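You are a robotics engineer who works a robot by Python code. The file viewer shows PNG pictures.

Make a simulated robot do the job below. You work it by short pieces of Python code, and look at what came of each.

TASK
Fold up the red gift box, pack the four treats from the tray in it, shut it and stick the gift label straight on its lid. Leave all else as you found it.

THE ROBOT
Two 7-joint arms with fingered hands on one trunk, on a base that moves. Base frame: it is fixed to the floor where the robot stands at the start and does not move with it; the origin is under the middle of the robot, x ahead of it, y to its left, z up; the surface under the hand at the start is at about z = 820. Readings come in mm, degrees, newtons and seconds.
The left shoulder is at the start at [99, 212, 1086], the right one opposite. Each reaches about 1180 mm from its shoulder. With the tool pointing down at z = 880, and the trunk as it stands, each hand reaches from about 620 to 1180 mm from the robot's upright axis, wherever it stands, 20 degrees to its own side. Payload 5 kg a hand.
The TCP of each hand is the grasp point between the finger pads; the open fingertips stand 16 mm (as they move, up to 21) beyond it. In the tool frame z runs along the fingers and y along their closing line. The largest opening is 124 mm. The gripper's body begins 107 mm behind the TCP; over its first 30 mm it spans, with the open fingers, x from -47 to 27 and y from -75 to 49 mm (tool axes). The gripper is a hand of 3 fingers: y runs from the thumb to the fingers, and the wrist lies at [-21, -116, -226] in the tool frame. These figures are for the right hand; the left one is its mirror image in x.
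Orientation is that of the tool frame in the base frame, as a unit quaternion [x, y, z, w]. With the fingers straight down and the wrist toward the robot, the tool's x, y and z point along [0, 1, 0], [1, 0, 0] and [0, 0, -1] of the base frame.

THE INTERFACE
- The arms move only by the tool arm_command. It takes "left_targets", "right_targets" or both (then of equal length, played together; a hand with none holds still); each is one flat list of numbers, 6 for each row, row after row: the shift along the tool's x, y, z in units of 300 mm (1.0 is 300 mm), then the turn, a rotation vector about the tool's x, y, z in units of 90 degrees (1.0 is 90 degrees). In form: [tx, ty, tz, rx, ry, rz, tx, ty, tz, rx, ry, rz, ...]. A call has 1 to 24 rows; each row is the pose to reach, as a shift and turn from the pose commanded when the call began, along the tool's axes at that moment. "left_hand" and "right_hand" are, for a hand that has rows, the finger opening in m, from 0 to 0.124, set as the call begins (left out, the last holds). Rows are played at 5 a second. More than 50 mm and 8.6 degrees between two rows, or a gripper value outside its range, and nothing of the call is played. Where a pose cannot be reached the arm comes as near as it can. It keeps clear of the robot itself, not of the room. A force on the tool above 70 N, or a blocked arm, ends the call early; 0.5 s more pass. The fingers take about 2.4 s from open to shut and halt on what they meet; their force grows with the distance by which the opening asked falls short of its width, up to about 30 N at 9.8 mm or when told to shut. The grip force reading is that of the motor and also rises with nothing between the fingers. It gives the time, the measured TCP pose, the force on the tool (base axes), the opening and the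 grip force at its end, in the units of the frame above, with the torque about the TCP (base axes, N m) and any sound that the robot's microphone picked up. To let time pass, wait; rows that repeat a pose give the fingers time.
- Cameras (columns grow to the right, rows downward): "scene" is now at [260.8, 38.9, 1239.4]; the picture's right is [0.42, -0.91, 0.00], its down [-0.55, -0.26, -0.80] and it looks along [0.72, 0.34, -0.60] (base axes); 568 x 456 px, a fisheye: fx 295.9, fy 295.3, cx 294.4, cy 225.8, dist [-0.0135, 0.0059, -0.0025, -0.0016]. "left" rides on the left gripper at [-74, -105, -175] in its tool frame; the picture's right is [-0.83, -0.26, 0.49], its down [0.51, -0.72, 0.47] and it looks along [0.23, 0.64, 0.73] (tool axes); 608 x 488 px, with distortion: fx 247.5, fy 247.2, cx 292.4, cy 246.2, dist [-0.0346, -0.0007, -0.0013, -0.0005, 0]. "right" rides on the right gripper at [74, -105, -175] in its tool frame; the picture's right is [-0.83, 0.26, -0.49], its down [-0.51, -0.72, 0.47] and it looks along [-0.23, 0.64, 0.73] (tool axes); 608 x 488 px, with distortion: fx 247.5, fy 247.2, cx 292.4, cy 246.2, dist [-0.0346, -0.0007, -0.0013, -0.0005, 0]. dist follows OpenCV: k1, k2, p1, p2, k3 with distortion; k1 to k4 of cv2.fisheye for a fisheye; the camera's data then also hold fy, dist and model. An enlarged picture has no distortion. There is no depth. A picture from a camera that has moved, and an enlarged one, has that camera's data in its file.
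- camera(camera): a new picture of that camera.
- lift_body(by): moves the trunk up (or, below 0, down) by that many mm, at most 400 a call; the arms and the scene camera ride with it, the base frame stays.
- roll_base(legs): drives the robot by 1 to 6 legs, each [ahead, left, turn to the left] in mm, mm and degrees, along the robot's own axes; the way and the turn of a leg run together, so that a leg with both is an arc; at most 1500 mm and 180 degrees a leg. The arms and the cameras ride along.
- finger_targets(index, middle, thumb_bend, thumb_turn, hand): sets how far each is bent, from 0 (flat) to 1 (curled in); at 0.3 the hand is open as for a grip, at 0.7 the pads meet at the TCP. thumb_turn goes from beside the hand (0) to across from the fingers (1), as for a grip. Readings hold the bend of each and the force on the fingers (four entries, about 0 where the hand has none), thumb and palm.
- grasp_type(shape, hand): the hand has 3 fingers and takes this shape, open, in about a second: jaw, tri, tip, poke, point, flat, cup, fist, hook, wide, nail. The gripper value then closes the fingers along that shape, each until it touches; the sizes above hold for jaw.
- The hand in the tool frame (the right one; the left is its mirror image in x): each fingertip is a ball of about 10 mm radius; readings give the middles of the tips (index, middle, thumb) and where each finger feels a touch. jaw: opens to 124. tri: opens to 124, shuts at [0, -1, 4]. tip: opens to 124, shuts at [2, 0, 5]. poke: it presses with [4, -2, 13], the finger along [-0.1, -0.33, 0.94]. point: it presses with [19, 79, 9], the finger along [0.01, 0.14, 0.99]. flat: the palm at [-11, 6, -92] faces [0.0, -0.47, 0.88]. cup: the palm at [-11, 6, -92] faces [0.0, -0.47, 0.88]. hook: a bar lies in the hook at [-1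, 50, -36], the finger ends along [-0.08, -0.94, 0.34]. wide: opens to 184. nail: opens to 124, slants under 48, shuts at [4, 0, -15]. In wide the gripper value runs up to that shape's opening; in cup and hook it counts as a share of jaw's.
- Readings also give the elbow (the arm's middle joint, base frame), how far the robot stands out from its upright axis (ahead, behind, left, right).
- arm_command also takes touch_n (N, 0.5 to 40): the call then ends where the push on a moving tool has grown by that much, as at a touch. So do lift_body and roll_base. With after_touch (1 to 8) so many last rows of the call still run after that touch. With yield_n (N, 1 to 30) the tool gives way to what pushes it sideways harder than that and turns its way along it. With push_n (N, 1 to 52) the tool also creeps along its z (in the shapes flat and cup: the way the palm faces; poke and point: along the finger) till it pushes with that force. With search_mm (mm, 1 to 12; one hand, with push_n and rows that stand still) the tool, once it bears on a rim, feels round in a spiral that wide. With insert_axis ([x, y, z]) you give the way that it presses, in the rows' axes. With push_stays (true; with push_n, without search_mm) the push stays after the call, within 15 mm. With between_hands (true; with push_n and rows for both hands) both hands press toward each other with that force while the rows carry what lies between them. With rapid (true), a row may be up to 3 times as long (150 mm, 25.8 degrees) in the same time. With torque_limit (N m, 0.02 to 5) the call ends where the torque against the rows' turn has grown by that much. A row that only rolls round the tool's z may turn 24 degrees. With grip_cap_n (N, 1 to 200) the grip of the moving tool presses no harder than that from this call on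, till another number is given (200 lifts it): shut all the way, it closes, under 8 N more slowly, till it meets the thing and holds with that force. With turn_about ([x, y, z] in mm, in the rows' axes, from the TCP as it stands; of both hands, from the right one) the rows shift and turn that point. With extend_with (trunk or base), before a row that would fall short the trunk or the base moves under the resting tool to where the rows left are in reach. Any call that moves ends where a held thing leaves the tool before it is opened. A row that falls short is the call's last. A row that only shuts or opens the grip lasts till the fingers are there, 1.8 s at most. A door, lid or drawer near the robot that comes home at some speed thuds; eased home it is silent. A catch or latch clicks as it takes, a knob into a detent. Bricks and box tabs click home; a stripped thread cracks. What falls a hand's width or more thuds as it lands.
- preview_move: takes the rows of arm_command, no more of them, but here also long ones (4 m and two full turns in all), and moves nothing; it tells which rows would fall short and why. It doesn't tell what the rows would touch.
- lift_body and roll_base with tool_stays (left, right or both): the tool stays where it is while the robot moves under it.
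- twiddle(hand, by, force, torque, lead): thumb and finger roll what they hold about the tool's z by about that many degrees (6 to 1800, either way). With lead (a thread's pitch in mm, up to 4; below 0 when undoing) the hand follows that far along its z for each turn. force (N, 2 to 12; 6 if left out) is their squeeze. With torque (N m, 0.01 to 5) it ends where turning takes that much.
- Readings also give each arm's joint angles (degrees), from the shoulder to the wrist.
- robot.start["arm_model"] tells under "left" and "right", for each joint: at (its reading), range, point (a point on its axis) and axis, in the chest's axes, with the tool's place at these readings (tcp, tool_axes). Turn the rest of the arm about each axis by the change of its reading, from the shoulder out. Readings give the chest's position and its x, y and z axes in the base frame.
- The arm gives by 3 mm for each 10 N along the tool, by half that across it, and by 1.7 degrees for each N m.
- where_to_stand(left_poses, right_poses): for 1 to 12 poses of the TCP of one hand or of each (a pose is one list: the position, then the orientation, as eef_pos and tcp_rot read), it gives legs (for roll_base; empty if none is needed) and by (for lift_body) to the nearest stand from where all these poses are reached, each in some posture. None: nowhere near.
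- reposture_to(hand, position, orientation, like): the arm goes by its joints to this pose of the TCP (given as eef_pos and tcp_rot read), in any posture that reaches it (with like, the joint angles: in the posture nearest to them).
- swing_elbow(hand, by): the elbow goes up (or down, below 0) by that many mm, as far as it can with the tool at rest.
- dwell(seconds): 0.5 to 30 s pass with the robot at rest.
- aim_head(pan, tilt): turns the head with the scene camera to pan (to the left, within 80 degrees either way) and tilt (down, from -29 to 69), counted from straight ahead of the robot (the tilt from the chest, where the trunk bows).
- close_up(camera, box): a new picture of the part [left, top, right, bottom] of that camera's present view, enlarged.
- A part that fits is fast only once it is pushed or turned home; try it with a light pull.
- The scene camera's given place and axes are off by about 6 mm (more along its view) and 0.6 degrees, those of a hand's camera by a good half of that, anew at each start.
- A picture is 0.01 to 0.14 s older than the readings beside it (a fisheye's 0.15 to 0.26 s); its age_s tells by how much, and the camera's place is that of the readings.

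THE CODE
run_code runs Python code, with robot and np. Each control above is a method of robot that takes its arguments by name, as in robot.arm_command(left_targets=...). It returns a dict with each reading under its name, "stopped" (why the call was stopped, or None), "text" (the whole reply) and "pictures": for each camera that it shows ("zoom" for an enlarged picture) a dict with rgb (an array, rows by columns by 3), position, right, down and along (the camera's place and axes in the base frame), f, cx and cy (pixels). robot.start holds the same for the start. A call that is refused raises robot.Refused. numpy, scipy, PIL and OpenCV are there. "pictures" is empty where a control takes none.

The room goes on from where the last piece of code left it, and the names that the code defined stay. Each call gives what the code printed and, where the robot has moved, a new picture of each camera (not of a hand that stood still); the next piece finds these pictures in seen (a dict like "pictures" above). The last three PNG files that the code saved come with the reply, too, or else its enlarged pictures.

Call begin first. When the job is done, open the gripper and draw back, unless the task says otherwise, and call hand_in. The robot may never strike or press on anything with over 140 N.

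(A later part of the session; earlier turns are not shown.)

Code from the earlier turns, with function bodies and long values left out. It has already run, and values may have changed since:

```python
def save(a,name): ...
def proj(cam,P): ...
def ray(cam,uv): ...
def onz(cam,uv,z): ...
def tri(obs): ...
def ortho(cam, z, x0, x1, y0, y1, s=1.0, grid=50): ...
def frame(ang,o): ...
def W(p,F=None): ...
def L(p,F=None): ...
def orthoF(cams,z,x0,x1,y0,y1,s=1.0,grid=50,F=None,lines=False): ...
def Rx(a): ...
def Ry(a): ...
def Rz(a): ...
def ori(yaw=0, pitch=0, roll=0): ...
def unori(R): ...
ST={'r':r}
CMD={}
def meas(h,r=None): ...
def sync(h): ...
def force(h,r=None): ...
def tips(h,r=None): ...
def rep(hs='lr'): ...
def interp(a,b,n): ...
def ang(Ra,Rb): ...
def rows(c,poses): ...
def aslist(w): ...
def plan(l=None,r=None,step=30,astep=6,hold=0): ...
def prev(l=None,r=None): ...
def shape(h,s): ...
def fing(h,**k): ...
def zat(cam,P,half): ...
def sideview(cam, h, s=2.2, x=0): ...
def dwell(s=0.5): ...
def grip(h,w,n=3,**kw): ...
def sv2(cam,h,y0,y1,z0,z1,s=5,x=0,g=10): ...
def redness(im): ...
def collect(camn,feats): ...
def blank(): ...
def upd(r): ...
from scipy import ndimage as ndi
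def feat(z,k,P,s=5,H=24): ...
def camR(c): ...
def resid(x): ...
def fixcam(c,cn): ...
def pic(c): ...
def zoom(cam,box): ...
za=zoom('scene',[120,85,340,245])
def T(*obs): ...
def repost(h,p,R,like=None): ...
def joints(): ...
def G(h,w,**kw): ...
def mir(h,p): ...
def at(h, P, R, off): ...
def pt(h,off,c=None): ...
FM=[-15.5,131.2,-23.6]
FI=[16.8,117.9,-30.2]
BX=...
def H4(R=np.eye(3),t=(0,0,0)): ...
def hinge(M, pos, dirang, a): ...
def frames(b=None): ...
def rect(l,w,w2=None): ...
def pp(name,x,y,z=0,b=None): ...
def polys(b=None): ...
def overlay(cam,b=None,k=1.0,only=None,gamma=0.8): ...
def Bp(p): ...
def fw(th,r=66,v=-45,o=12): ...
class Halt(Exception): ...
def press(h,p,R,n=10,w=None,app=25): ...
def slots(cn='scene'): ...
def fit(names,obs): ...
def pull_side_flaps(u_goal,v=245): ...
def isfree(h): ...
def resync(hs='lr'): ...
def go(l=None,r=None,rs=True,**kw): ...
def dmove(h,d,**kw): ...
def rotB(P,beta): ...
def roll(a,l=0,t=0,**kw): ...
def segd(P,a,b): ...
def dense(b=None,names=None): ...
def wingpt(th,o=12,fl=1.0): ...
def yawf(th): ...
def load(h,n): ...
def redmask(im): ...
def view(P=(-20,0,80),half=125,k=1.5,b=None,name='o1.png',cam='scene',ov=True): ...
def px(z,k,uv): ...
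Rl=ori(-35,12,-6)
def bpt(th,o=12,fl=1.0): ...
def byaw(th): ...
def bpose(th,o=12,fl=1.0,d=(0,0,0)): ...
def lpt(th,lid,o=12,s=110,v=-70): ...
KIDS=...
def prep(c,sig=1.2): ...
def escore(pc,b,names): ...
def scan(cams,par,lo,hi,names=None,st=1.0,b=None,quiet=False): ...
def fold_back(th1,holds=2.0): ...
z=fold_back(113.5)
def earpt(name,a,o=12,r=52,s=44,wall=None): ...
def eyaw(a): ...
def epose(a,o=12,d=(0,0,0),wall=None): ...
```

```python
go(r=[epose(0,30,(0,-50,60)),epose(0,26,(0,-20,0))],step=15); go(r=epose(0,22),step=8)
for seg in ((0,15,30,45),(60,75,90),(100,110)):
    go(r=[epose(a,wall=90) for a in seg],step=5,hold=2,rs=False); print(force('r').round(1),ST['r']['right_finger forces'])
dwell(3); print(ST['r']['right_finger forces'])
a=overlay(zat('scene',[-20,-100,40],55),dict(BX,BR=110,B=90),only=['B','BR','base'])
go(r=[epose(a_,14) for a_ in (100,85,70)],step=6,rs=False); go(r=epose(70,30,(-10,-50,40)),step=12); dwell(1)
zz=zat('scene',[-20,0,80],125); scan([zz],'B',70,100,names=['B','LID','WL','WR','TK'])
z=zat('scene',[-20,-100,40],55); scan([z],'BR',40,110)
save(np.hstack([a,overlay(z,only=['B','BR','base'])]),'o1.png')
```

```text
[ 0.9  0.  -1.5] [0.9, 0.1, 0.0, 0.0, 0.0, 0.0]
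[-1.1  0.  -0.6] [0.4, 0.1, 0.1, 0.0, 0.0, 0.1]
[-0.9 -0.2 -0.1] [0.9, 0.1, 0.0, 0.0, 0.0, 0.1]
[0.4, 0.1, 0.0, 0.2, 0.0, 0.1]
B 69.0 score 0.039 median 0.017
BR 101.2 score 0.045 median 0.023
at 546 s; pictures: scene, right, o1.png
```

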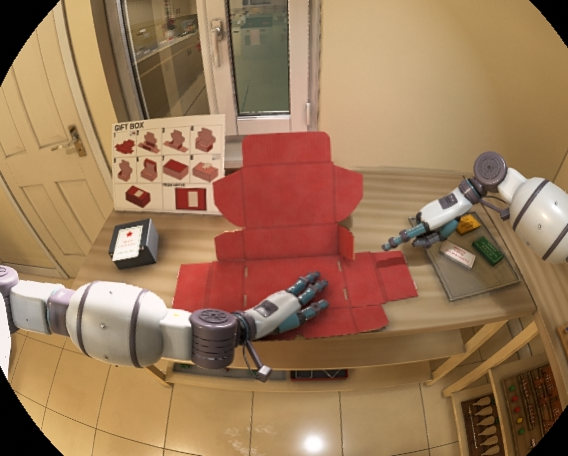

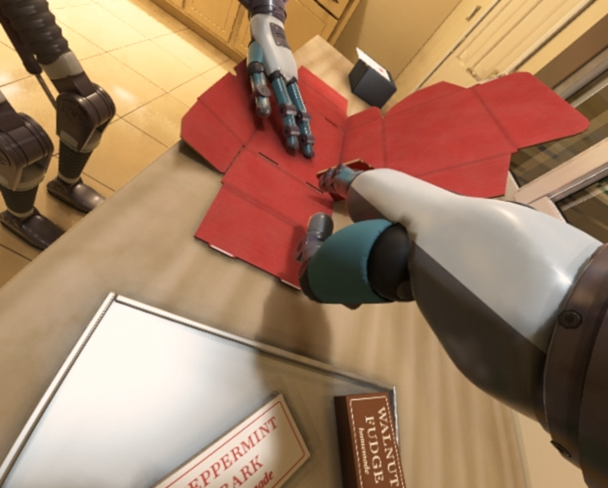

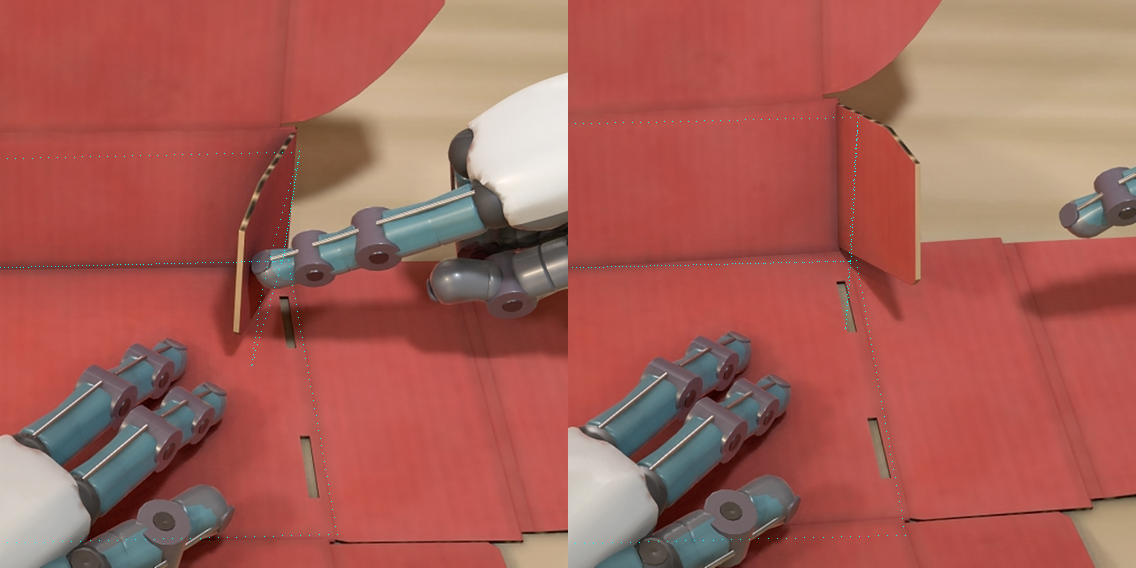

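```python
rep(); joints(); print(L(ST['r']['chest position']))
BX['yaw']=3.3; slots()
zz=zat('scene',[-20,0,80],125); scan([zz],'B',50,100,names=['B','LID','WL','WR','TK']); scan([zz],'LID',-10,10); scan([zz],'B',50,100,names=['B','LID','WL','WR','TK'])
z=zat('scene',[-20,-100,40],55); scan([z],'BR',20,80)
save(overlay(zz,k=1.6),'o1.png')
```

```text
l t 545.7 p [-155.8    4.6  -48.1] ypr [-34.6  15.6  -5.8] F [ 6.6 -0.3 17.3] w 119.2 ff [0.0, 16.8, 0.0, 0.1, 0.0, 0.1] tips [[-76.8, -65.7, 13.8], [-46.9, -49.2, 9.2], [-140.4, -60.6, 31.2]]
r t 545.7 p [  -9.4 -328.5   56.5] ypr [90.5  0.   0.1] F [-0.8  0.2  0.1] w 60.9 ff [0.0, 0.0, 0.0, 0.0, 0.0, 0.1] tips [[-26.9, -210.2, 86.8], [5.0, -336.5, 126.3], [-25.6, -285.6, 98.1]]
left [86.3, 51.4, -103.6, 129.8, -0.9, -46.2, 80.0] elbow [-328.  556.  265.]
right [75.7, 59.9, -53.2, 93.9, 104.9, -75.9, -66.9] elbow [-395. -618.  279.]
[-627.71951437   -6.90385352  442.1       ]
box 4 [-62.6   4.4   4.3]
B 60.5 score 0.059 median 0.019
LID -0.8 score 0.066 median 0.059
B 60.5 score 0.059 median 0.019
BR 72.2 score 0.089 median 0.028
at 546 s; pictures: o1.png
```

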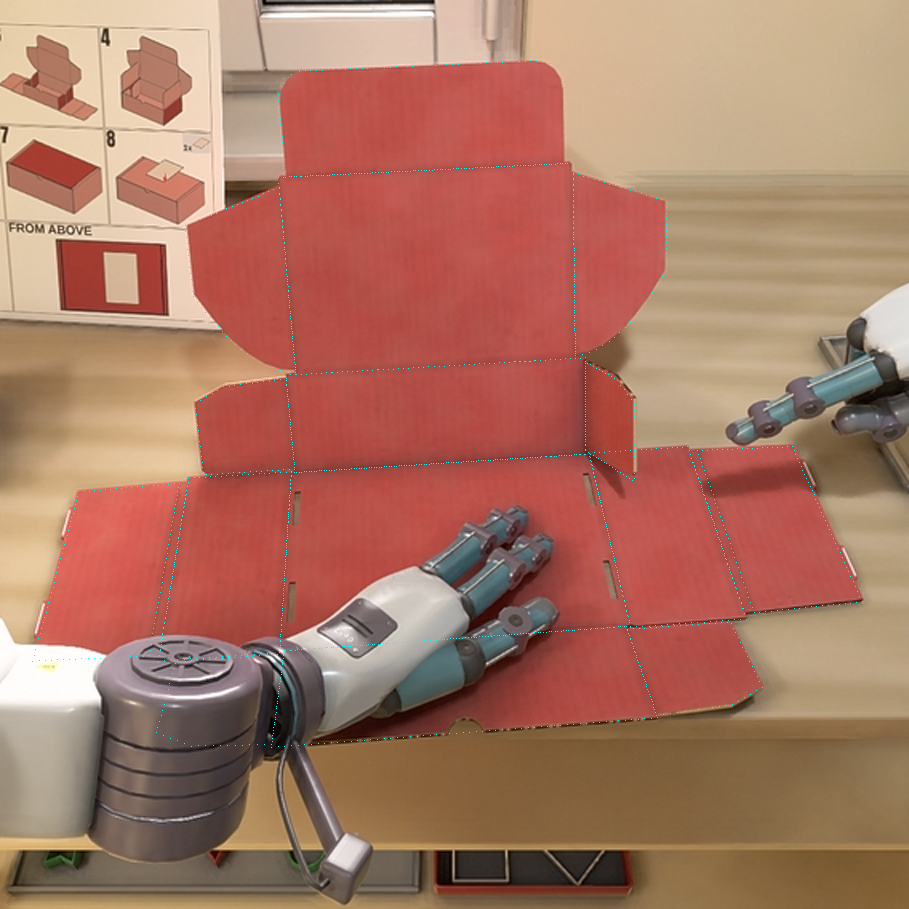

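```python
def F2(): return (force('r').round(1).tolist(),ST['r']['right_finger forces'],force('l').round(1).tolist(),ST['r']['left_finger forces'])
def ein(a,o=12,d=(0,0,0)): return at('r',pp('BR',56,45,o,dict(BX,BR=a))+d,ori(np.interp(a,[-10,75],[35,12]),0),FI)
print([pp('BR',56,45,12,dict(BX,BR=a)).round() for a in (72,40,0,-12)])
go(r=[at('r',[-60,-190,130],ori(50,0),FI),ein(72,24,(-35,0,40))]); go(r=ein(72,22),step=8); print(F2())
for seg in ((72,60,45),(30,15),(0,-12)):
    go(r=[ein(a) for a in seg],step=5,hold=2,rs=False); print(F2())
dwell(1.5)
go(r=ein(-12,12,(-45,-10,25)),step=8,rs=False); go(r=at('r',[-60,-230,150],ori(60,8),FI)); dwell(0.5)
slots(); zz=zat('scene',[-20,0,80],125); scan([zz],'B',30,100,names=['B','LID','WL','WR','TK'])
z=zat('scene',[-20,-100,40],55); scan([z],'BR',-20,60); save(overlay(zz,k=1.4),'o1.png')
```

```text
[array([  -1., -118.,   68.]), array([  11., -146.,   63.]), array([  42., -165.,   46.]), array([  52., -165.,   40.])]
  resync r [-2.4 -0.1  2. ] 0.1
([-0.5, -0.4, 1.2], [0.0, 0.0, 0.0, 0.0, 0.0, 0.0], [5.1, -0.2, 15.9], [0.0, 16.5, 0.0, 0.1, 0.0, 0.0])
([-0.5, 0.9, 0.5], [0.5, 0.1, 0.0, 0.0, 0.0, 0.0], [5.4, -0.4, 16.6], [0.1, 16.7, 0.0, 0.1, 0.0, 0.1])
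([-1.3, -0.5, -0.5], [0.4, 0.0, 0.1, 0.0, 0.0, 0.0], [3.7, 0.8, 17.2], [0.1, 16.4, 0.1, 0.0, 0.1, 0.0])
([-1.8, 0.0, 0.4], [1.0, 0.1, 0.1, 0.0, 0.0, 0.0], [5.2, 0.3, 17.1], [0.0, 16.7, 0.1, 0.0, 0.0, 0.1])
box 4 [-63.    4.3   4.4]
B 52.0 score 0.056 median 0.023
BR 6.8 score 0.103 median 0.056
at 567 s; pictures: scene, right, o1.png
```

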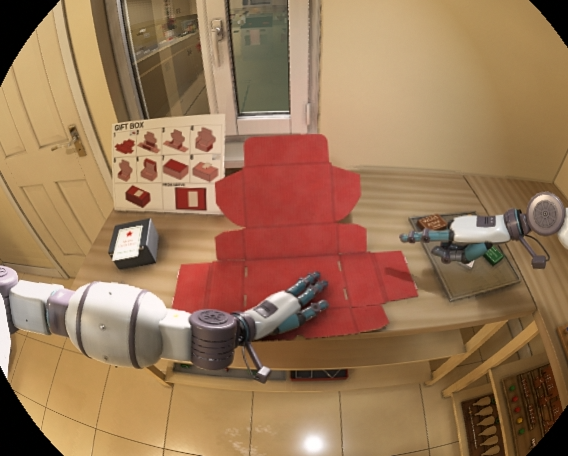

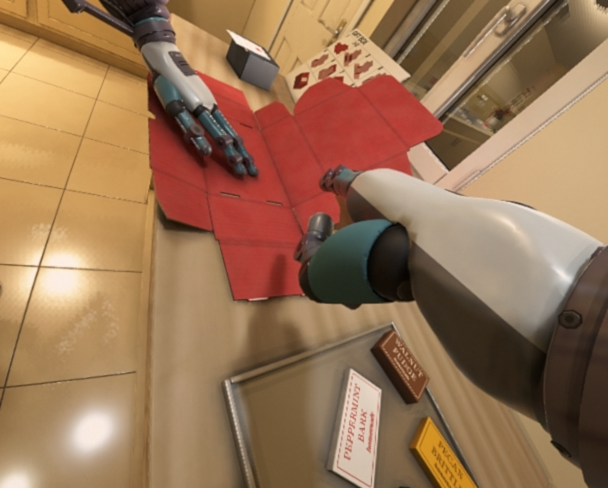

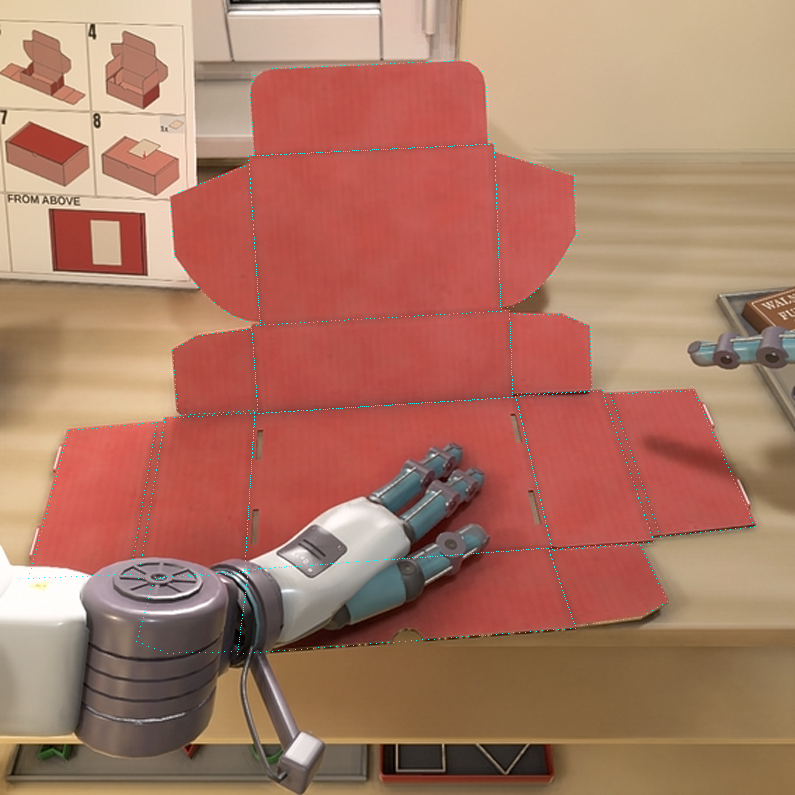

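```python
def fold_back(th1,holds=2.0):
    th0=BX['B']; yb=BX['yaw']
    if meas('r')[0][0]<-20: go(r=at('r',[40,-260,180],ori(80,12),FI))
    go(r=bpose(th0-3,22,0,(0,-60,10))); go(r=bpose(th0-3,22,0),step=10)
    go(r=[bpose(t,12,0.7) for t in np.linspace(th0,th1,8)],step=7,hold=2,rs=False); print(F2())
    dwell(holds); print(F2())
    go(r=[bpose(t,13,0.3) for t in np.linspace(th1,th1-32,5)],step=5,rs=False); go(r=bpose(th1-32,22,0,(0,-60,10)),step=12); dwell(1)
    zz=zat('scene',[-20,0,80],125); scan([zz],'B',55,110); scan([zz],'LID',-10,10); scan([zz],'B',BX['B']-3,BX['B']+3); return zz
z=fold_back(114); slots(); save(overlay(z,k=1.2),'o1.png')
```

```text
resync r [ 1.3  1.4 -2.4] 0.1
([1.2, 0.8, -0.1], [1.7, 0.1, 0.0, 0.1, 0.0, 0.0], [1.7, 0.7, 17.0], [0.0, 17.1, 0.0, 0.0, 0.0, 0.0])
([0.9, -0.6, 1.1], [1.7, 0.1, 0.0, 0.0, 0.1, 0.0], [1.5, 0.3, 17.6], [0.0, 16.3, 0.1, 0.0, 0.0, 0.0])
B 79.0 score 0.071 median 0.03
LID -1.0 score 0.07 median 0.045
B 79.2 score 0.072 median 0.065
box 4 [-63.2   4.4   4.4]
at 591 s; pictures: scene, right, o1.png
```

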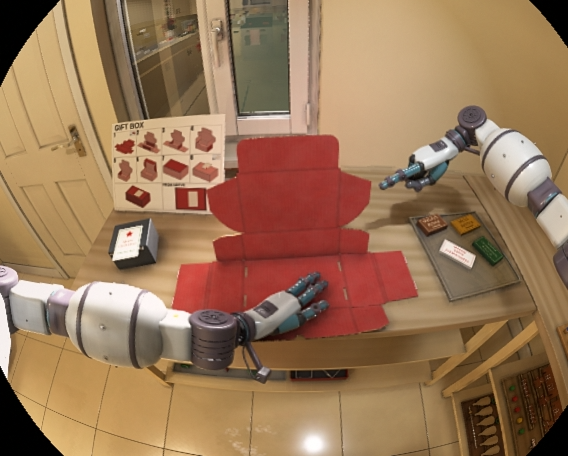

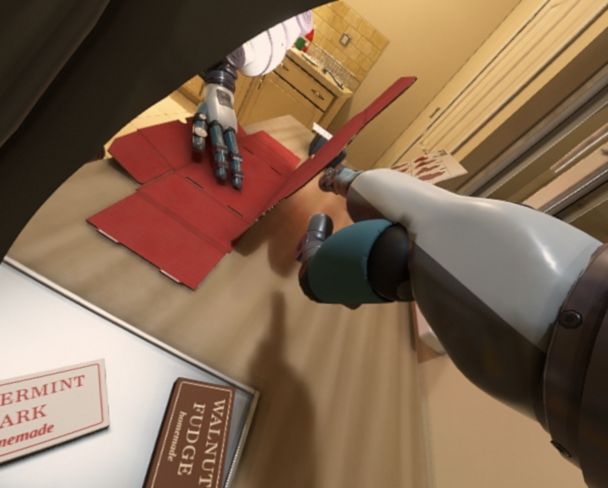

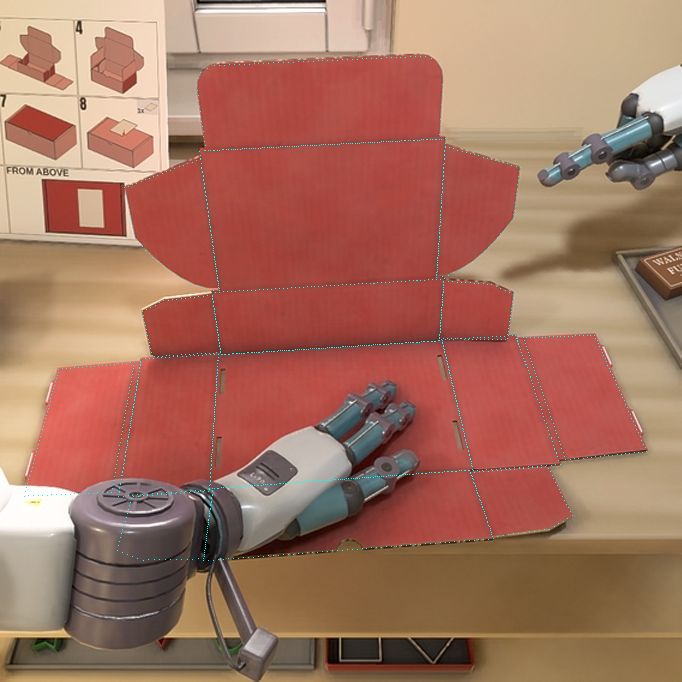

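```python
z=zat('scene',[-20,-100,40],55); scan([z],'BR',-20,40)
th0=BX['B']
go(r=bpose(th0-3,22,0),step=10)
go(r=[bpose(t,12,0.7) for t in np.linspace(th0,114,6)],step=7,hold=2,rs=False); print(F2())
go(r=[bpose(t,12,0.7) for t in (120,126)],step=4,hold=2,rs=False); print(F2()); dwell(2); print(F2())
c1=zat('left',pp('BR',40,30,0,dict(BX,B=120)),70); c2=pic('right')
b=dict(BX,B=122,LID=5); scan([c1],'B',100,135,names=['B','BR'],b=b); scan([c1],'BR',-20,30,b=b)
save(np.hstack([overlay(c1,b)[:486],overlay(c2,b)[:486]]),'o1.png')
```

```text
BR 6.5 score 0.094 median 0.036
([0.9, 0.2, 2.0], [1.6, 0.1, 0.0, 0.0, 0.1, 0.0], [0.2, 0.9, 16.2], [0.0, 16.5, 0.1, 0.1, 0.0, 0.0])
([1.2, 0.9, -0.1], [1.1, 0.0, 0.1, 0.1, 0.0, 0.1], [0.2, 1.4, 16.3], [0.0, 16.3, 0.0, 0.0, 0.1, 0.1])
([0.4, -0.8, 0.9], [0.9, 0.0, 0.0, 0.0, 0.0, 0.0], [-0.1, 2.0, 16.0], [0.1, 16.0, 0.1, 0.1, 0.1, 0.1])
B 121.8 score 0.026 median 0.015
BR 3.0 score 0.086 median 0.042
at 603 s; pictures: scene, right, o1.png
```

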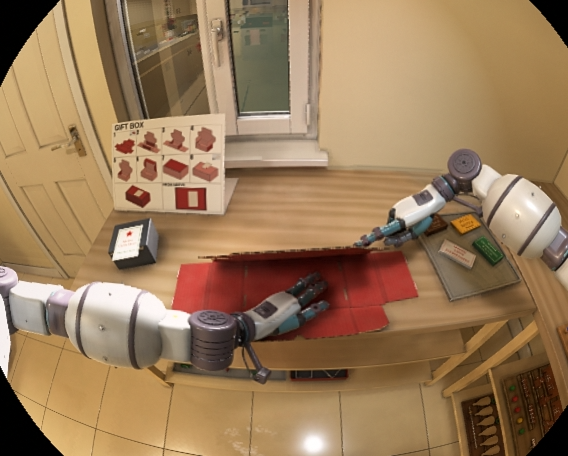

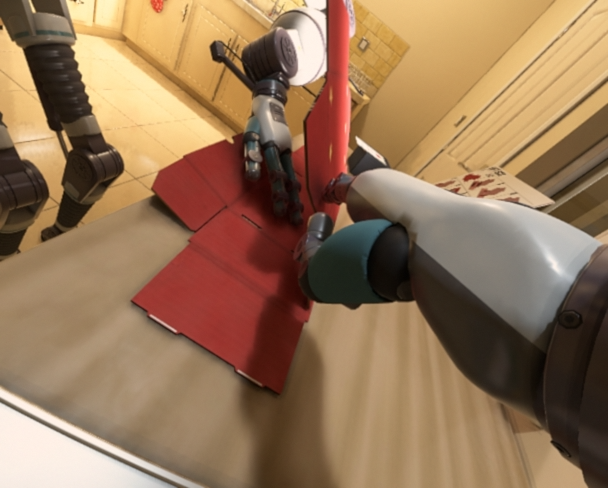

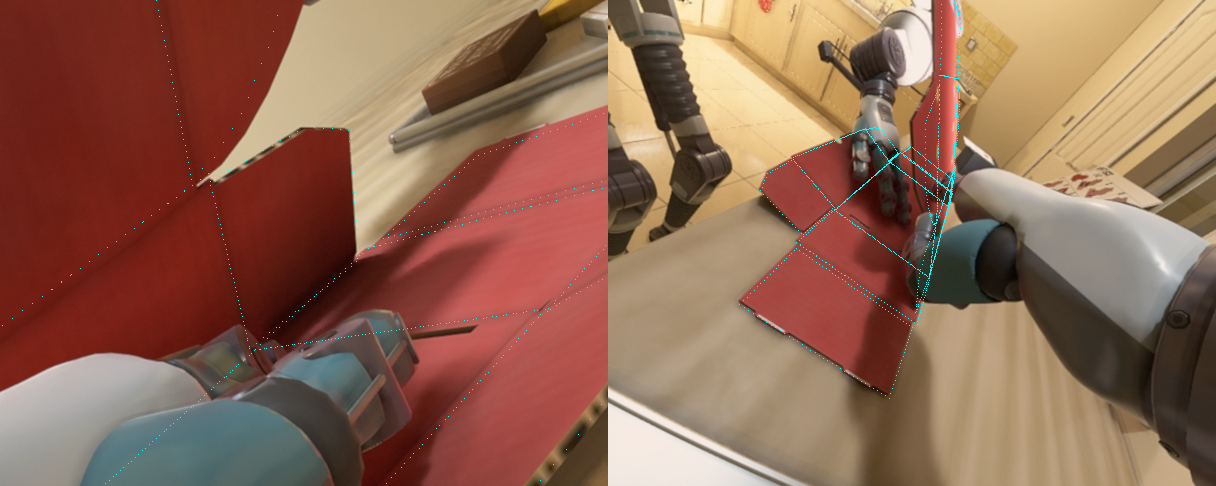

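```python
go(r=[bpose(t,13,0.3) for t in np.linspace(126,92,5)],step=5,rs=False); go(r=bpose(92,22,0,(0,-70,10)),step=12); dwell(1)
def measB(lo=70,hi=110):
    zz=zat('scene',[-20,0,80],125); nm=['B','LID','WL','WR','TK']; scan([zz],'B',lo,hi,names=nm,quiet=True); scan([zz],'LID',-8,10); scan([zz],'B',BX['B']-4,BX['B']+4,names=nm); return zz
z=measB(); scan([zat('scene',[-20,-100,40],55)],'BR',-20,40)
shape('r','poke'); dwell(1.5); print(ST['r']['right_fingertips'])
save(overlay(z,k=1.2),'o1.png')
```

```text
LID -1.0 score 0.076 median 0.034
B 97.8 score 0.078 median 0.042
BR 6.8 score 0.079 median 0.026
[[3.7, 0.9, 4.2], [-12.5, -5.3, -57.3], [8.7, -4.9, -49.9]]
at 613 s; pictures: scene, right, o1.png
```

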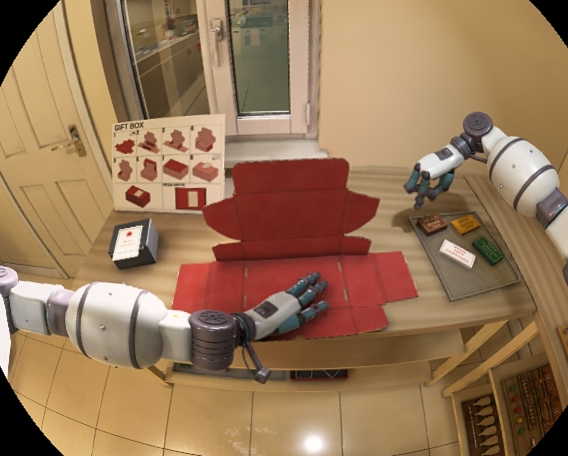

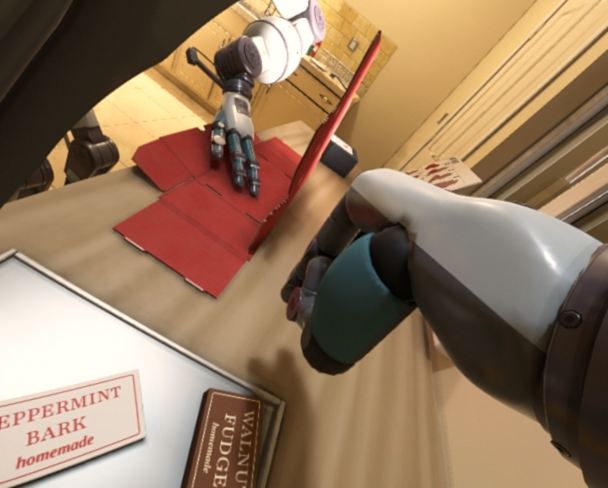

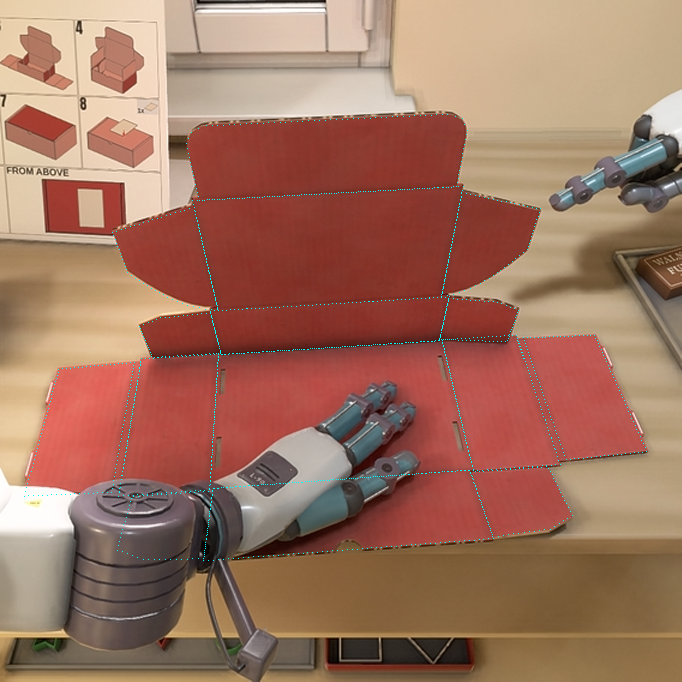

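```python
PK=[4,-2,7]
def epose(a,o=11,d=(0,0,0),wall=93,r=None):
    r=r or np.interp(a,[0,108],[56,62])
    return at('r',earpt('BR',a,o,r=r,s=21,wall=wall)+d,ori(np.interp(a,[0,50,108],[102,92,80])+BX['yaw'],np.interp(a,[60,108],[42,36])),PK)
print(prev(r=[epose(0,24,(0,-50,60)),epose(0,24)]+[epose(a) for a in range(0,113,16)]))
go(r=[epose(0,34,(0,-60,80)),epose(0,28,(0,-20,10))],step=15); go(r=epose(0,20),step=8); print(F2())
for seg in ((7,20,35),(50,65),(80,90),(100,108)):
    go(r=[epose(a) for a in seg],step=5,hold=2,rs=False); print(seg,F2())
dwell(2); print(F2())
z=measB(); z2=zat('scene',[-20,-100,40],55); b=dict(BX); scan([z2],'BR',90,130,b=b); save(overlay(z2,b,only=['B','BR','base']),'o1.png')
```

```text
every row is in reach
right fingertips at the last pose, as now bent (base frame): [[858.0, -39.0, 845.0], [883.0, -75.0, 890.0], [860.0, -75.0, 885.0]]
([-0.1, -0.2, -0.7], [0.0, 0.0, 0.0, 0.0, 0.0, 0.0], [-0.7, 1.7, 15.2], [0.1, 16.0, 0.1, 0.0, 0.0, 0.0])
(7, 20, 35) ([0.4, 0.3, 0.4], [0.3, 0.0, 0.0, 0.1, 0.0, 0.0], [1.3, 0.1, 15.1], [0.0, 15.7, 0.0, 0.0, 0.0, 0.0])
(50, 65) ([0.1, 0.1, 0.3], [0.7, 0.0, 0.2, 0.1, 0.1, 0.0], [0.6, -0.1, 15.6], [0.0, 16.2, 0.0, 0.0, 0.1, 0.0])
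(80, 90) ([0.3, -1.3, -0.1], [0.0, 1.1, 0.1, 0.1, 0.0, 0.0], [-0.7, 0.9, 15.1], [0.0, 15.8, 0.0, 0.0, 0.1, 0.1])
(100, 108) ([-0.9, -1.3, 0.4], [0.0, 1.2, 0.0, 0.0, 0.0, 0.0], [-0.3, 1.4, 15.3], [0.1, 15.7, 0.0, 0.1, 0.1, 0.1])
([-0.3, -1.5, 1.0], [0.0, 1.0, 0.0, 0.1, 0.1, 0.0], [-0.5, 1.4, 16.0], [0.0, 15.8, 0.1, 0.0, 0.0, 0.0])
LID -1.0 score 0.072 median 0.034
B 91.0 score 0.074 median 0.049
BR 123.5 score 0.105 median 0.059
at 627 s; pictures: scene, right, o1.png
```

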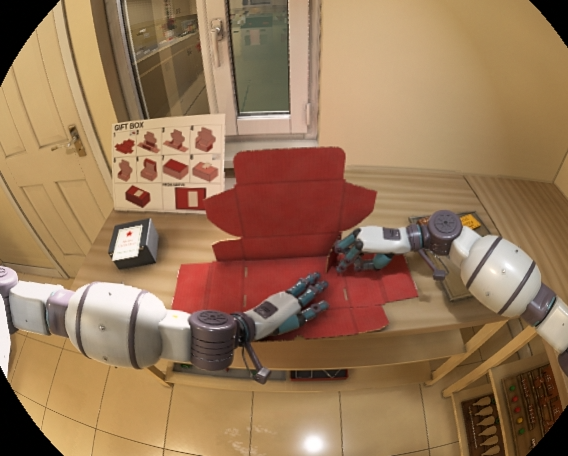

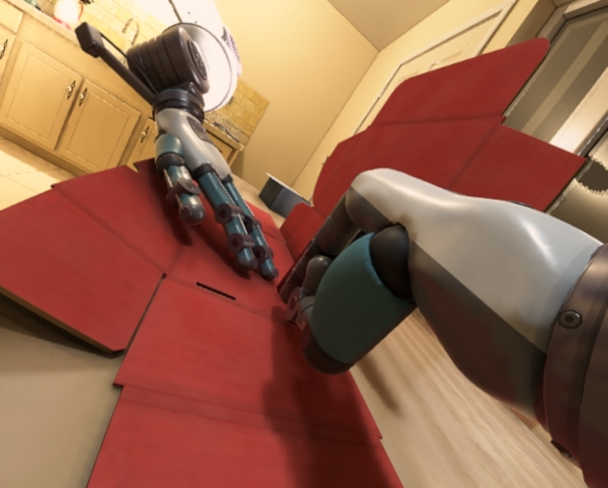

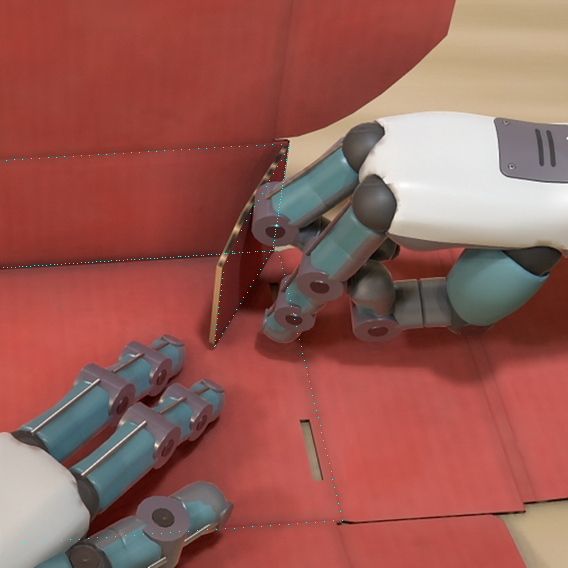

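```python
dv=Rz(BX['yaw'])@np.array([-3,-12,0.])
for i in range(3):
    dmove('r',dv,step=4,hold=1); print(F2())
dmove('r',[-10,-25,50],step=10); dwell(1)
z=measB(); z2=zat('scene',[-20,-100,40],55); scan([z2],'BR',60,125); slots(); save(overlay(z2,only=['B','BR','base']),'o1.png')
```

```text
([-0.4, 0.5, -0.1], [0.1, 0.4, 0.1, 0.0, 0.0, 0.0], [-0.1, 1.2, 16.4], [0.0, 16.1, 0.0, 0.1, 0.0, 0.1])
([0.0, -0.3, -0.2], [0.1, 0.2, 0.1, 0.1, 0.1, 0.0], [1.7, 2.4, 15.6], [0.1, 16.2, 0.0, 0.1, 0.1, 0.0])
([0.3, -0.7, -0.2], [0.0, 0.0, 0.0, 0.0, 0.0, 0.0], [0.3, 0.6, 15.6], [0.0, 15.8, 0.0, 0.1, 0.0, 0.0])
LID -1.2 score 0.073 median 0.038
B 90.0 score 0.077 median 0.051
BR 91.0 score 0.13 median 0.058
box 3 [-64.2   4.4   4.1]
at 634 s; pictures: scene, right, o1.png
```

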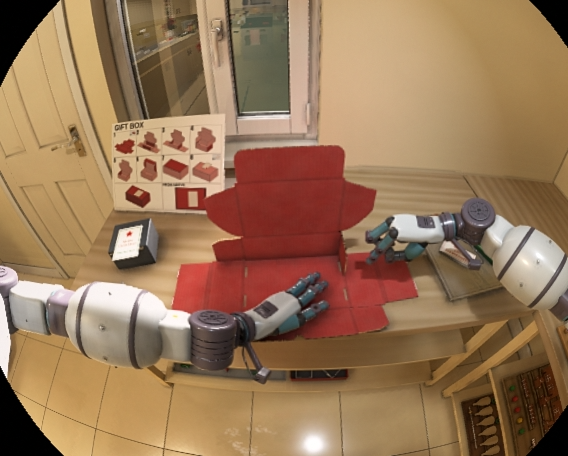

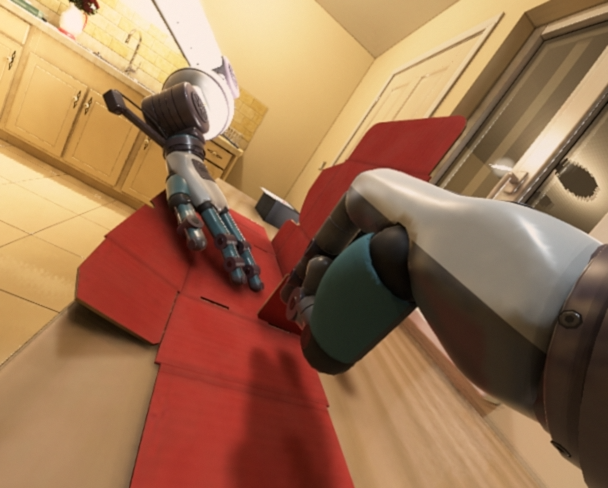

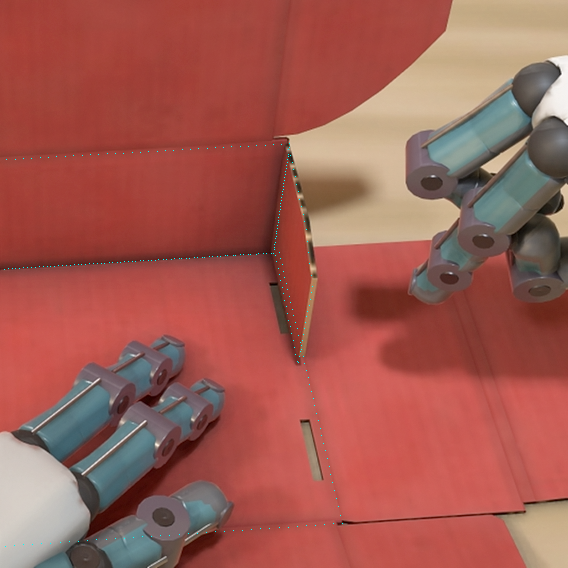

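```python
for zt in (55,65,75,85): print(zt,L(onz(za,np.array([357,797])/2,820+zt)).round(),L(onz(za,np.array([366,706])/2,820+zt)).round())
dmove('l',[0,0,25],step=5,tol=25); go(l=([-120,200,120],ori(-50,15)),r=([-150,-260,120],ori(50,15)))
shape('l','poke'); shape('r','flat'); dwell(1)
go(l=([-40,260,150],ori(-80,25)))
Rr=ori(38,12,6); p,_=at('r',Bp([5,35,11]),Rr,FM); press('r',p,Rr,17,app=55)
slots()
def eposeL(a,o=11,d=(0,0,0),wall=91,r=None):
    r=r or np.interp(a,[0,108],[57,62])
    return at('l',earpt('BL',a,o,r=r,s=22,wall=wall)+d,ori(-np.interp(a,[0,50,108],[102,92,80])+BX['yaw'],36),PK)
print(prev(l=[eposeL(0,34,(0,50,80)),eposeL(0,24)]+[eposeL(a) for a in range(0,113,16)]))
for a in (0,50,100):
    c=eposeL(a); print(a,'wrist',pt('l',[-21,-116,-226],c).round(),'cam',pt('l',[74,-105,-175],c).round())
blank()
```

```text
55 [ 12. 392.  55.] [117. 420.  55.]
65 [  0. 385.  65.] [103. 413.  65.]
75 [-12. 378.  75.] [ 89. 405.  75.]
85 [-24. 370.  85.] [ 75. 397.  85.]
  resync l [ 3.7 -2.7  0.8] 0.8
  resync r [-1.5 -0.9  2.7] 0.3
  >> stopped in row 7 (right hand): the force on the tool changed by as much as was asked; the commanded pose now lies on the row's line, as far along as the tool got
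r t 654.3 p [-167.3  -20.7  -48.9] ypr [38.  15.5  5.2] F [-0.4 -0.5 16.2] w 118.8 ff [0.0, 16.2, 0.0, 0.0, 0.0, 0.1] tips [[-92.8, 54.6, 12.7], [-61.3, 40.3, 10.2], [-156.5, 46.1, 29.5]]
box 3 [-66.    5.5   3.9]
every row is in reach
left fingertips at the last pose, as now bent (base frame): [[770.0, 167.0, 844.0], [770.0, 205.0, 892.0], [748.0, 173.0, 886.0]]
0 wrist [ 69. 412. 145.] cam [-30. 387. 110.]
50 wrist [-19. 405. 144.] cam [-113.  363.  109.]
100 wrist [-82. 356. 143.] cam [-166.  298.  109.]
at 654 s; pictures: scene, right, left, n.png
```

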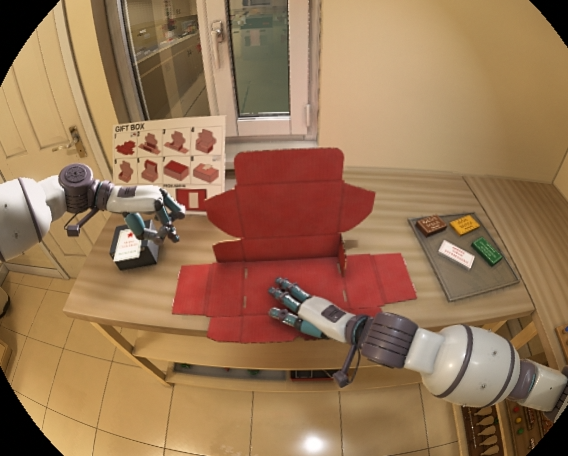

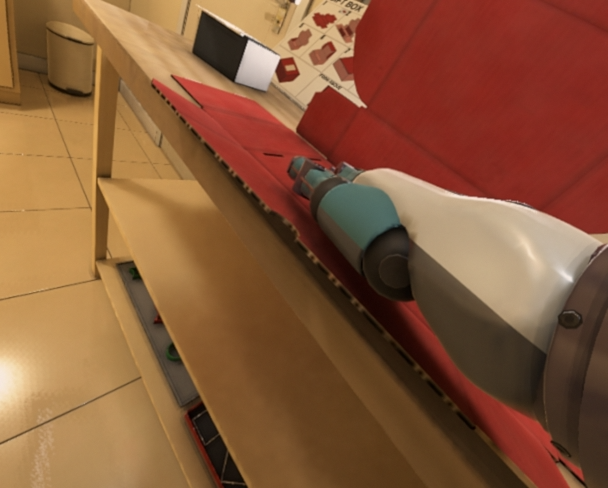

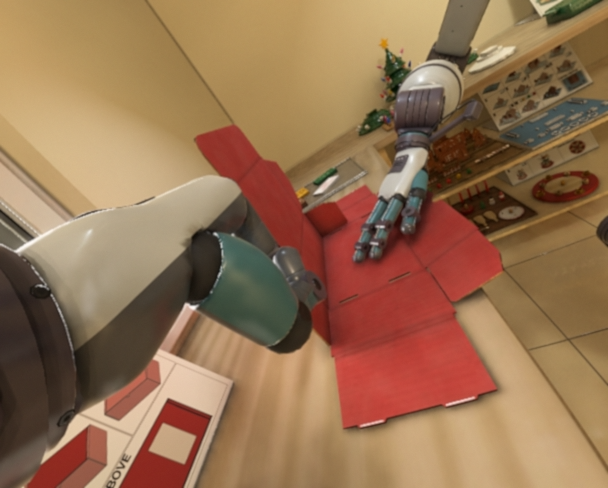

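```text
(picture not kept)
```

```python
def eposeL(a,o=11,d=(0,0,0),wall=91,r=None):
    r=r or np.interp(a,[0,108],[59,63])
    return at('l',earpt('BL',a,o,r=r,s=22,wall=wall)+d,ori(-np.interp(a,[0,50,108],[102,92,80])+BX['yaw'],np.interp(a,[30,80],[33,36])),PK)
def F3(): return (ST['r']['left_finger forces'],force('l').round(1).tolist(),force('r').round(1).tolist())
go(l=[eposeL(0,40,(0,50,90)),eposeL(0,34,(0,15,15))],step=15); go(l=eposeL(0,24),step=8); print(F3())
for seg in ((0,15,35),(50,65),(80,90),(98,103)):
    go(l=[eposeL(a) for a in seg],step=5,hold=2,rs=False); print(seg,F3())
dwell(2); print(F3())
z=measB(); z2=zat('scene',[-20,100,40],55); b=dict(BX); scan([z2],'BL',90,135,b=b); save(overlay(z2,b,only=['B','BL','base']),'o1.png')
```

```text
([0.0, 0.0, 0.0, 0.1, 0.0, 0.1], [-0.3, -0.6, -0.3], [2.1, 0.8, 17.7])
(0, 15, 35) ([1.1, 0.1, 0.0, 0.1, 0.1, 0.0], [1.4, 1.7, -0.3], [1.4, 0.7, 17.3])
(50, 65) ([0.8, 0.0, 0.0, 0.0, 0.0, 0.0], [0.7, 0.3, 1.1], [1.4, 1.0, 16.7])
(80, 90) ([0.1, 1.2, 0.1, 0.1, 0.1, 0.0], [-0.4, 1.9, -0.5], [1.3, 1.7, 17.3])
(98, 103) ([0.1, 1.2, 0.1, 0.0, 0.0, 0.0], [-0.1, 0.0, 0.2], [3.0, 1.3, 18.4])
([0.0, 0.8, 0.0, 0.1, 0.0, 0.1], [-0.4, 1.6, 1.3], [0.7, -0.5, 16.9])
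LID -1.0 score 0.072 median 0.036
B 91.0 score 0.079 median 0.05
BL 115.5 score 0.12 median 0.07
at 671 s; pictures: scene, left, o1.png
```

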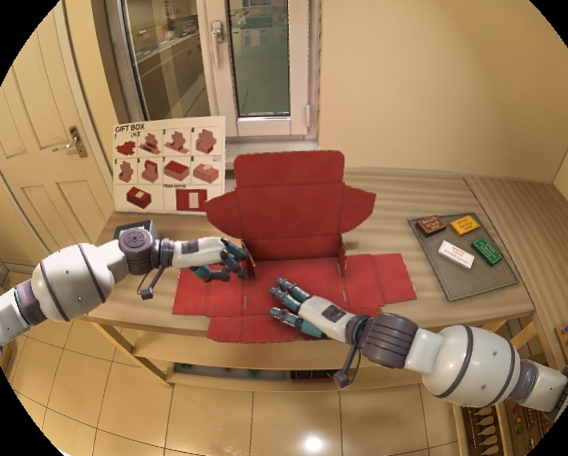

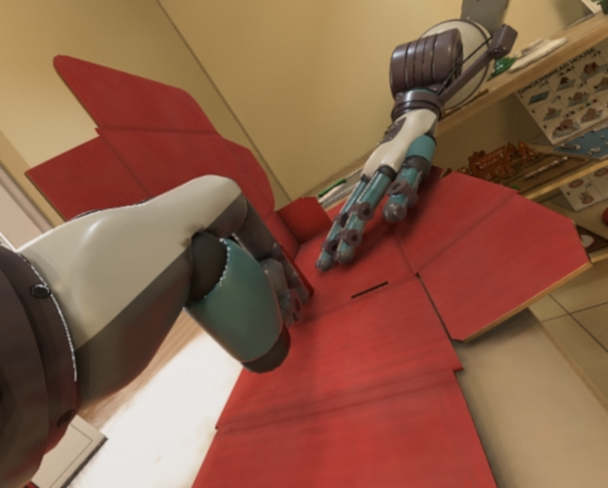

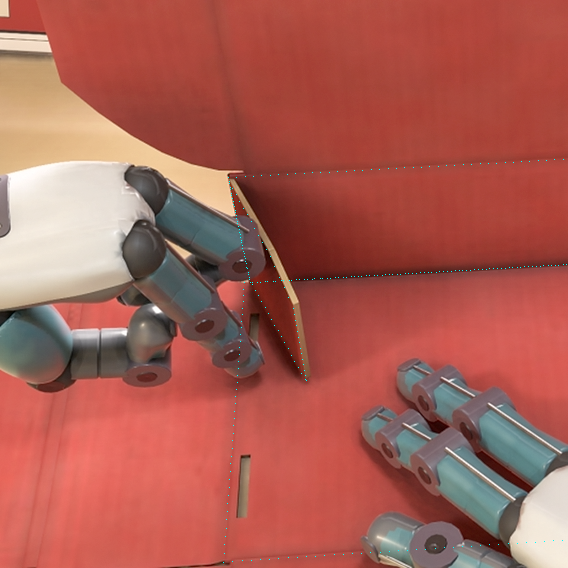

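```python
dv=Rz(BX['yaw'])@np.array([-3,12,0.])
for i in range(3): dmove('l',dv,step=4,hold=1)
dmove('l',[-10,10,60],step=10); dwell(1)
z=measB(); z2=zat('scene',[-20,100,40],55); scan([z2],'BL',60,125); scan([zat('scene',[-20,-100,40],55)],'BR',60,125); slots(); z=view(k=1.4)
```

```text
LID -1.0 score 0.072 median 0.036
B 89.5 score 0.079 median 0.054
BL 85.0 score 0.113 median 0.047
BR 91.5 score 0.125 median 0.054
box 2 [-66.5   5.3   3.9]
at 678 s; pictures: scene, left, o1.png
```

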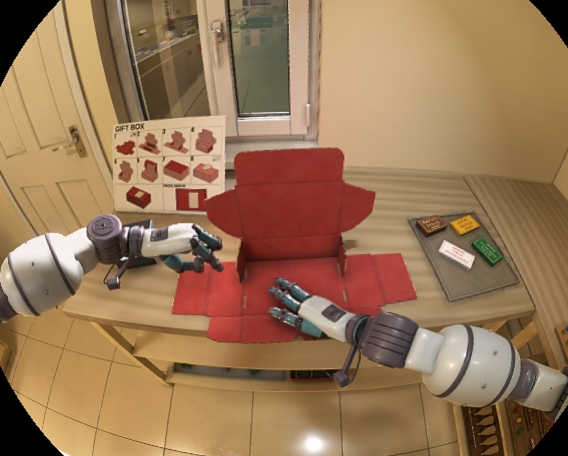

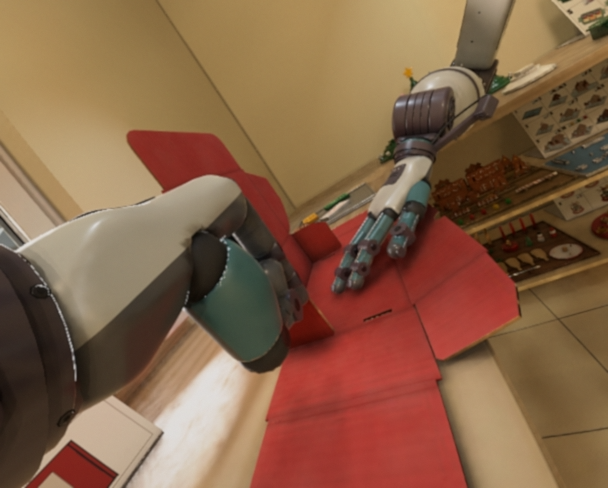

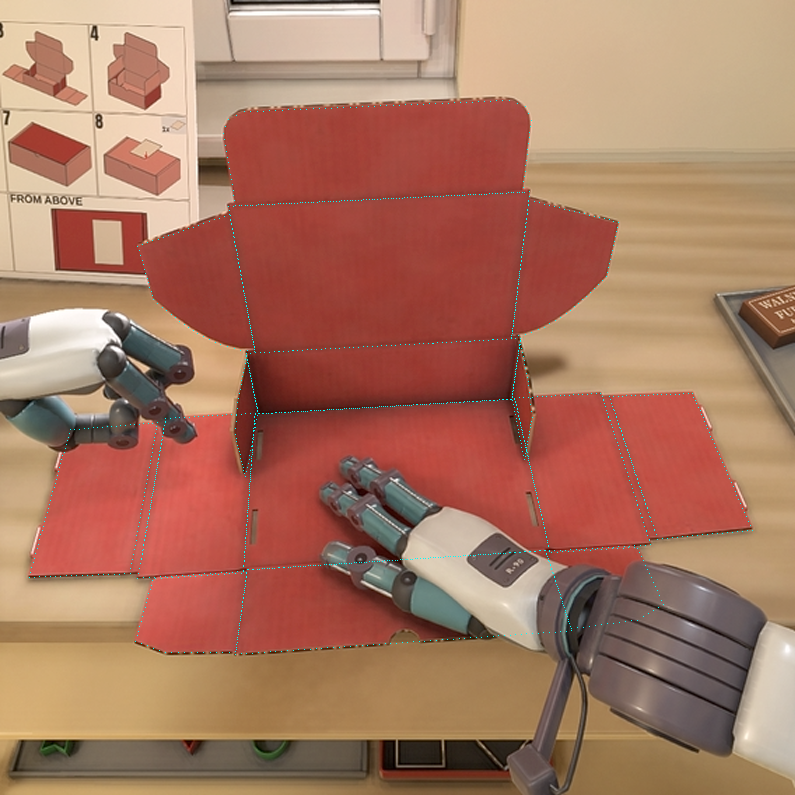

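```python
dmove('r',[0,0,25],step=5,tol=25); go(r=([-230,-150,90],ori(45,12)),l=([-120,230,150],ori(-60,10)))
roll(-135); upd(robot.aim_head(pan=0,tilt=42))
shape('l','jaw'); dwell(0.5); slots()
Rl=ori(-80+BX['yaw'],0.3)
go(l=(Bp([0,20,135]),Rl),lh=100)
press('l',Bp([0,20,20]),Rl,24,w=100,app=40); joints(); slots()
Rr=ori(42,14)
def fpose(th,o=12,r=62,d=(0,0,0)): return at('r',fw(th,r=r,v=-30,o=o)+d,ori(np.interp(th,[20,90],[45,35]),np.interp(th,[20,90],[18,5])),FM)
print(prev(r=[fpose(18,12,95,(0,-20,50)),fpose(18,18,95,(0,-20,0))]+[fpose(t) for t in range(20,125,10)]))
z=view(k=1.3)
```

```text
Traceback (most recent call last):
  File "code64", line 2, in <module>
    dmove('r',[0,0,25],step=5,tol=25); go(r=([-230,-150,90],ori(45,12)),l=([-120,230,150],ori(-60,10)))
                                       ~~^^^^^^^^^^^^^^^^^^^^^^^^^^^^^^^^^^^^^^^^^^^^^^^^^^^^^^^^^^^^^^
  File "code34", line 13, in go
    return _go(l=l,r=r,**kw)
  File "code25", line 8, in go
    if 'fall short' in t: raise Halt('preview: '+t[:600])
                          ^^^^^^^^^^^^^^^^^^^^^^^^^^^^^^^
Halt: preview: right hand would fall short: row 6, 7 (row 6: joint 4 at its end (1 is at the shoulder); short by 24.0 mm and 1.0 degrees; the last pose is in reach with the trunk moved by 50.0 mm; with extend_with the robot looks for a place from which the rows are in reach)
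left fingertips at the last pose, as now bent (base frame): [[678.0, 249.0, 966.0], [678.0, 273.0, 1025.0], [665.0, 256.0, 1018.0]]
right fingertips at the last pose, as now bent (base frame): [[728.0, -37.0, 964.0], [759.0, -44.0, 951.0], [672.0, -68.0, 982.0]]
at 679 s; pictures: scene, right
```

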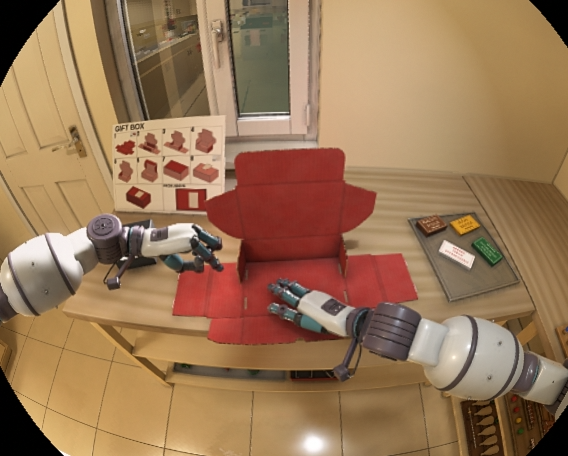

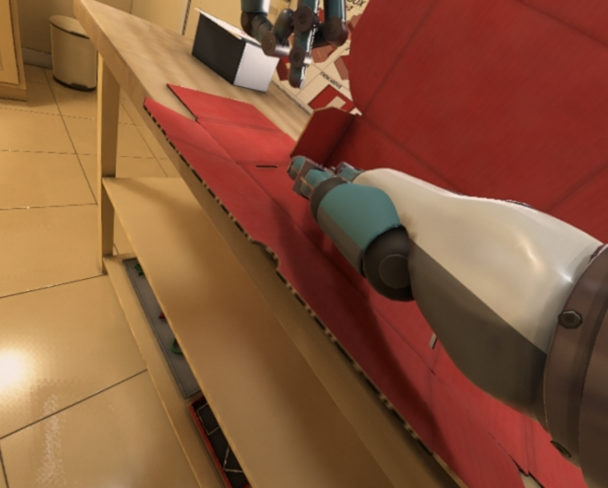

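```python
go(r=(CMD['r'][0]+[0,0,50],None),l=(CMD['l'][0]+[0,0,60],None))
roll(-135); upd(robot.aim_head(pan=0,tilt=42))
go(r=([-300,-200,70],ori(48,15)),l=([-120,230,150],ori(-60,10)))
shape('l','jaw'); dwell(0.5); slots()
Rl=ori(-80+BX['yaw'],0.3)
go(l=(Bp([0,20,135]),Rl),lh=100)
press('l',Bp([0,20,20]),Rl,24,w=100,app=40); joints(); slots()
def fpose(th,o=12,r=62,d=(0,0,0)): return at('r',fw(th,r=r,v=-30,o=o)+d,ori(np.interp(th,[20,90],[45,35]),np.interp(th,[20,90],[18,5])),FM)
print(prev(r=[fpose(18,12,95,(0,-20,50)),fpose(18,18,95,(0,-20,0))]+[fpose(t) for t in range(20,125,10)]))
z=view(k=1.3)
```

```text
base [-813.1   -5.4    0. ] 17.3
box 2 [-69.    3.3   4.2]
  >> stopped in row 6 (left hand): the force on the tool changed by as much as was asked; the commanded pose now lies on the row's line, as far along as the tool got
l t 698.1 p [-69.   22.   18.6] ypr [-76.    1.1   0.4] F [-2.8  2.5 24.7] w 101.2 ff [0.0, 15.4, 0.0, 0.1, 9.6, 0.1] tips [[-63.7, -38.4, 14.6], [-38.8, -30.9, 15.0], [-83.5, 80.3, 14.0]]
left [94.4, 37.8, -83.6, 90.5, 91.7, -49.2, -31.1] elbow [-369.  469.  299.]
right [53.2, 78.8, -52.8, 136.3, 52.9, -29.6, 15.5] elbow [-671. -681.  342.]
box 2 [-69.    3.1   4.2]
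every row is in reach
right fingertips at the last pose, as now bent (base frame): [[721.0, 10.0, 886.0], [752.0, 0.0, 877.0], [661.0, -9.0, 910.0]]
at 698 s; pictures: scene, right, left, o1.png
```

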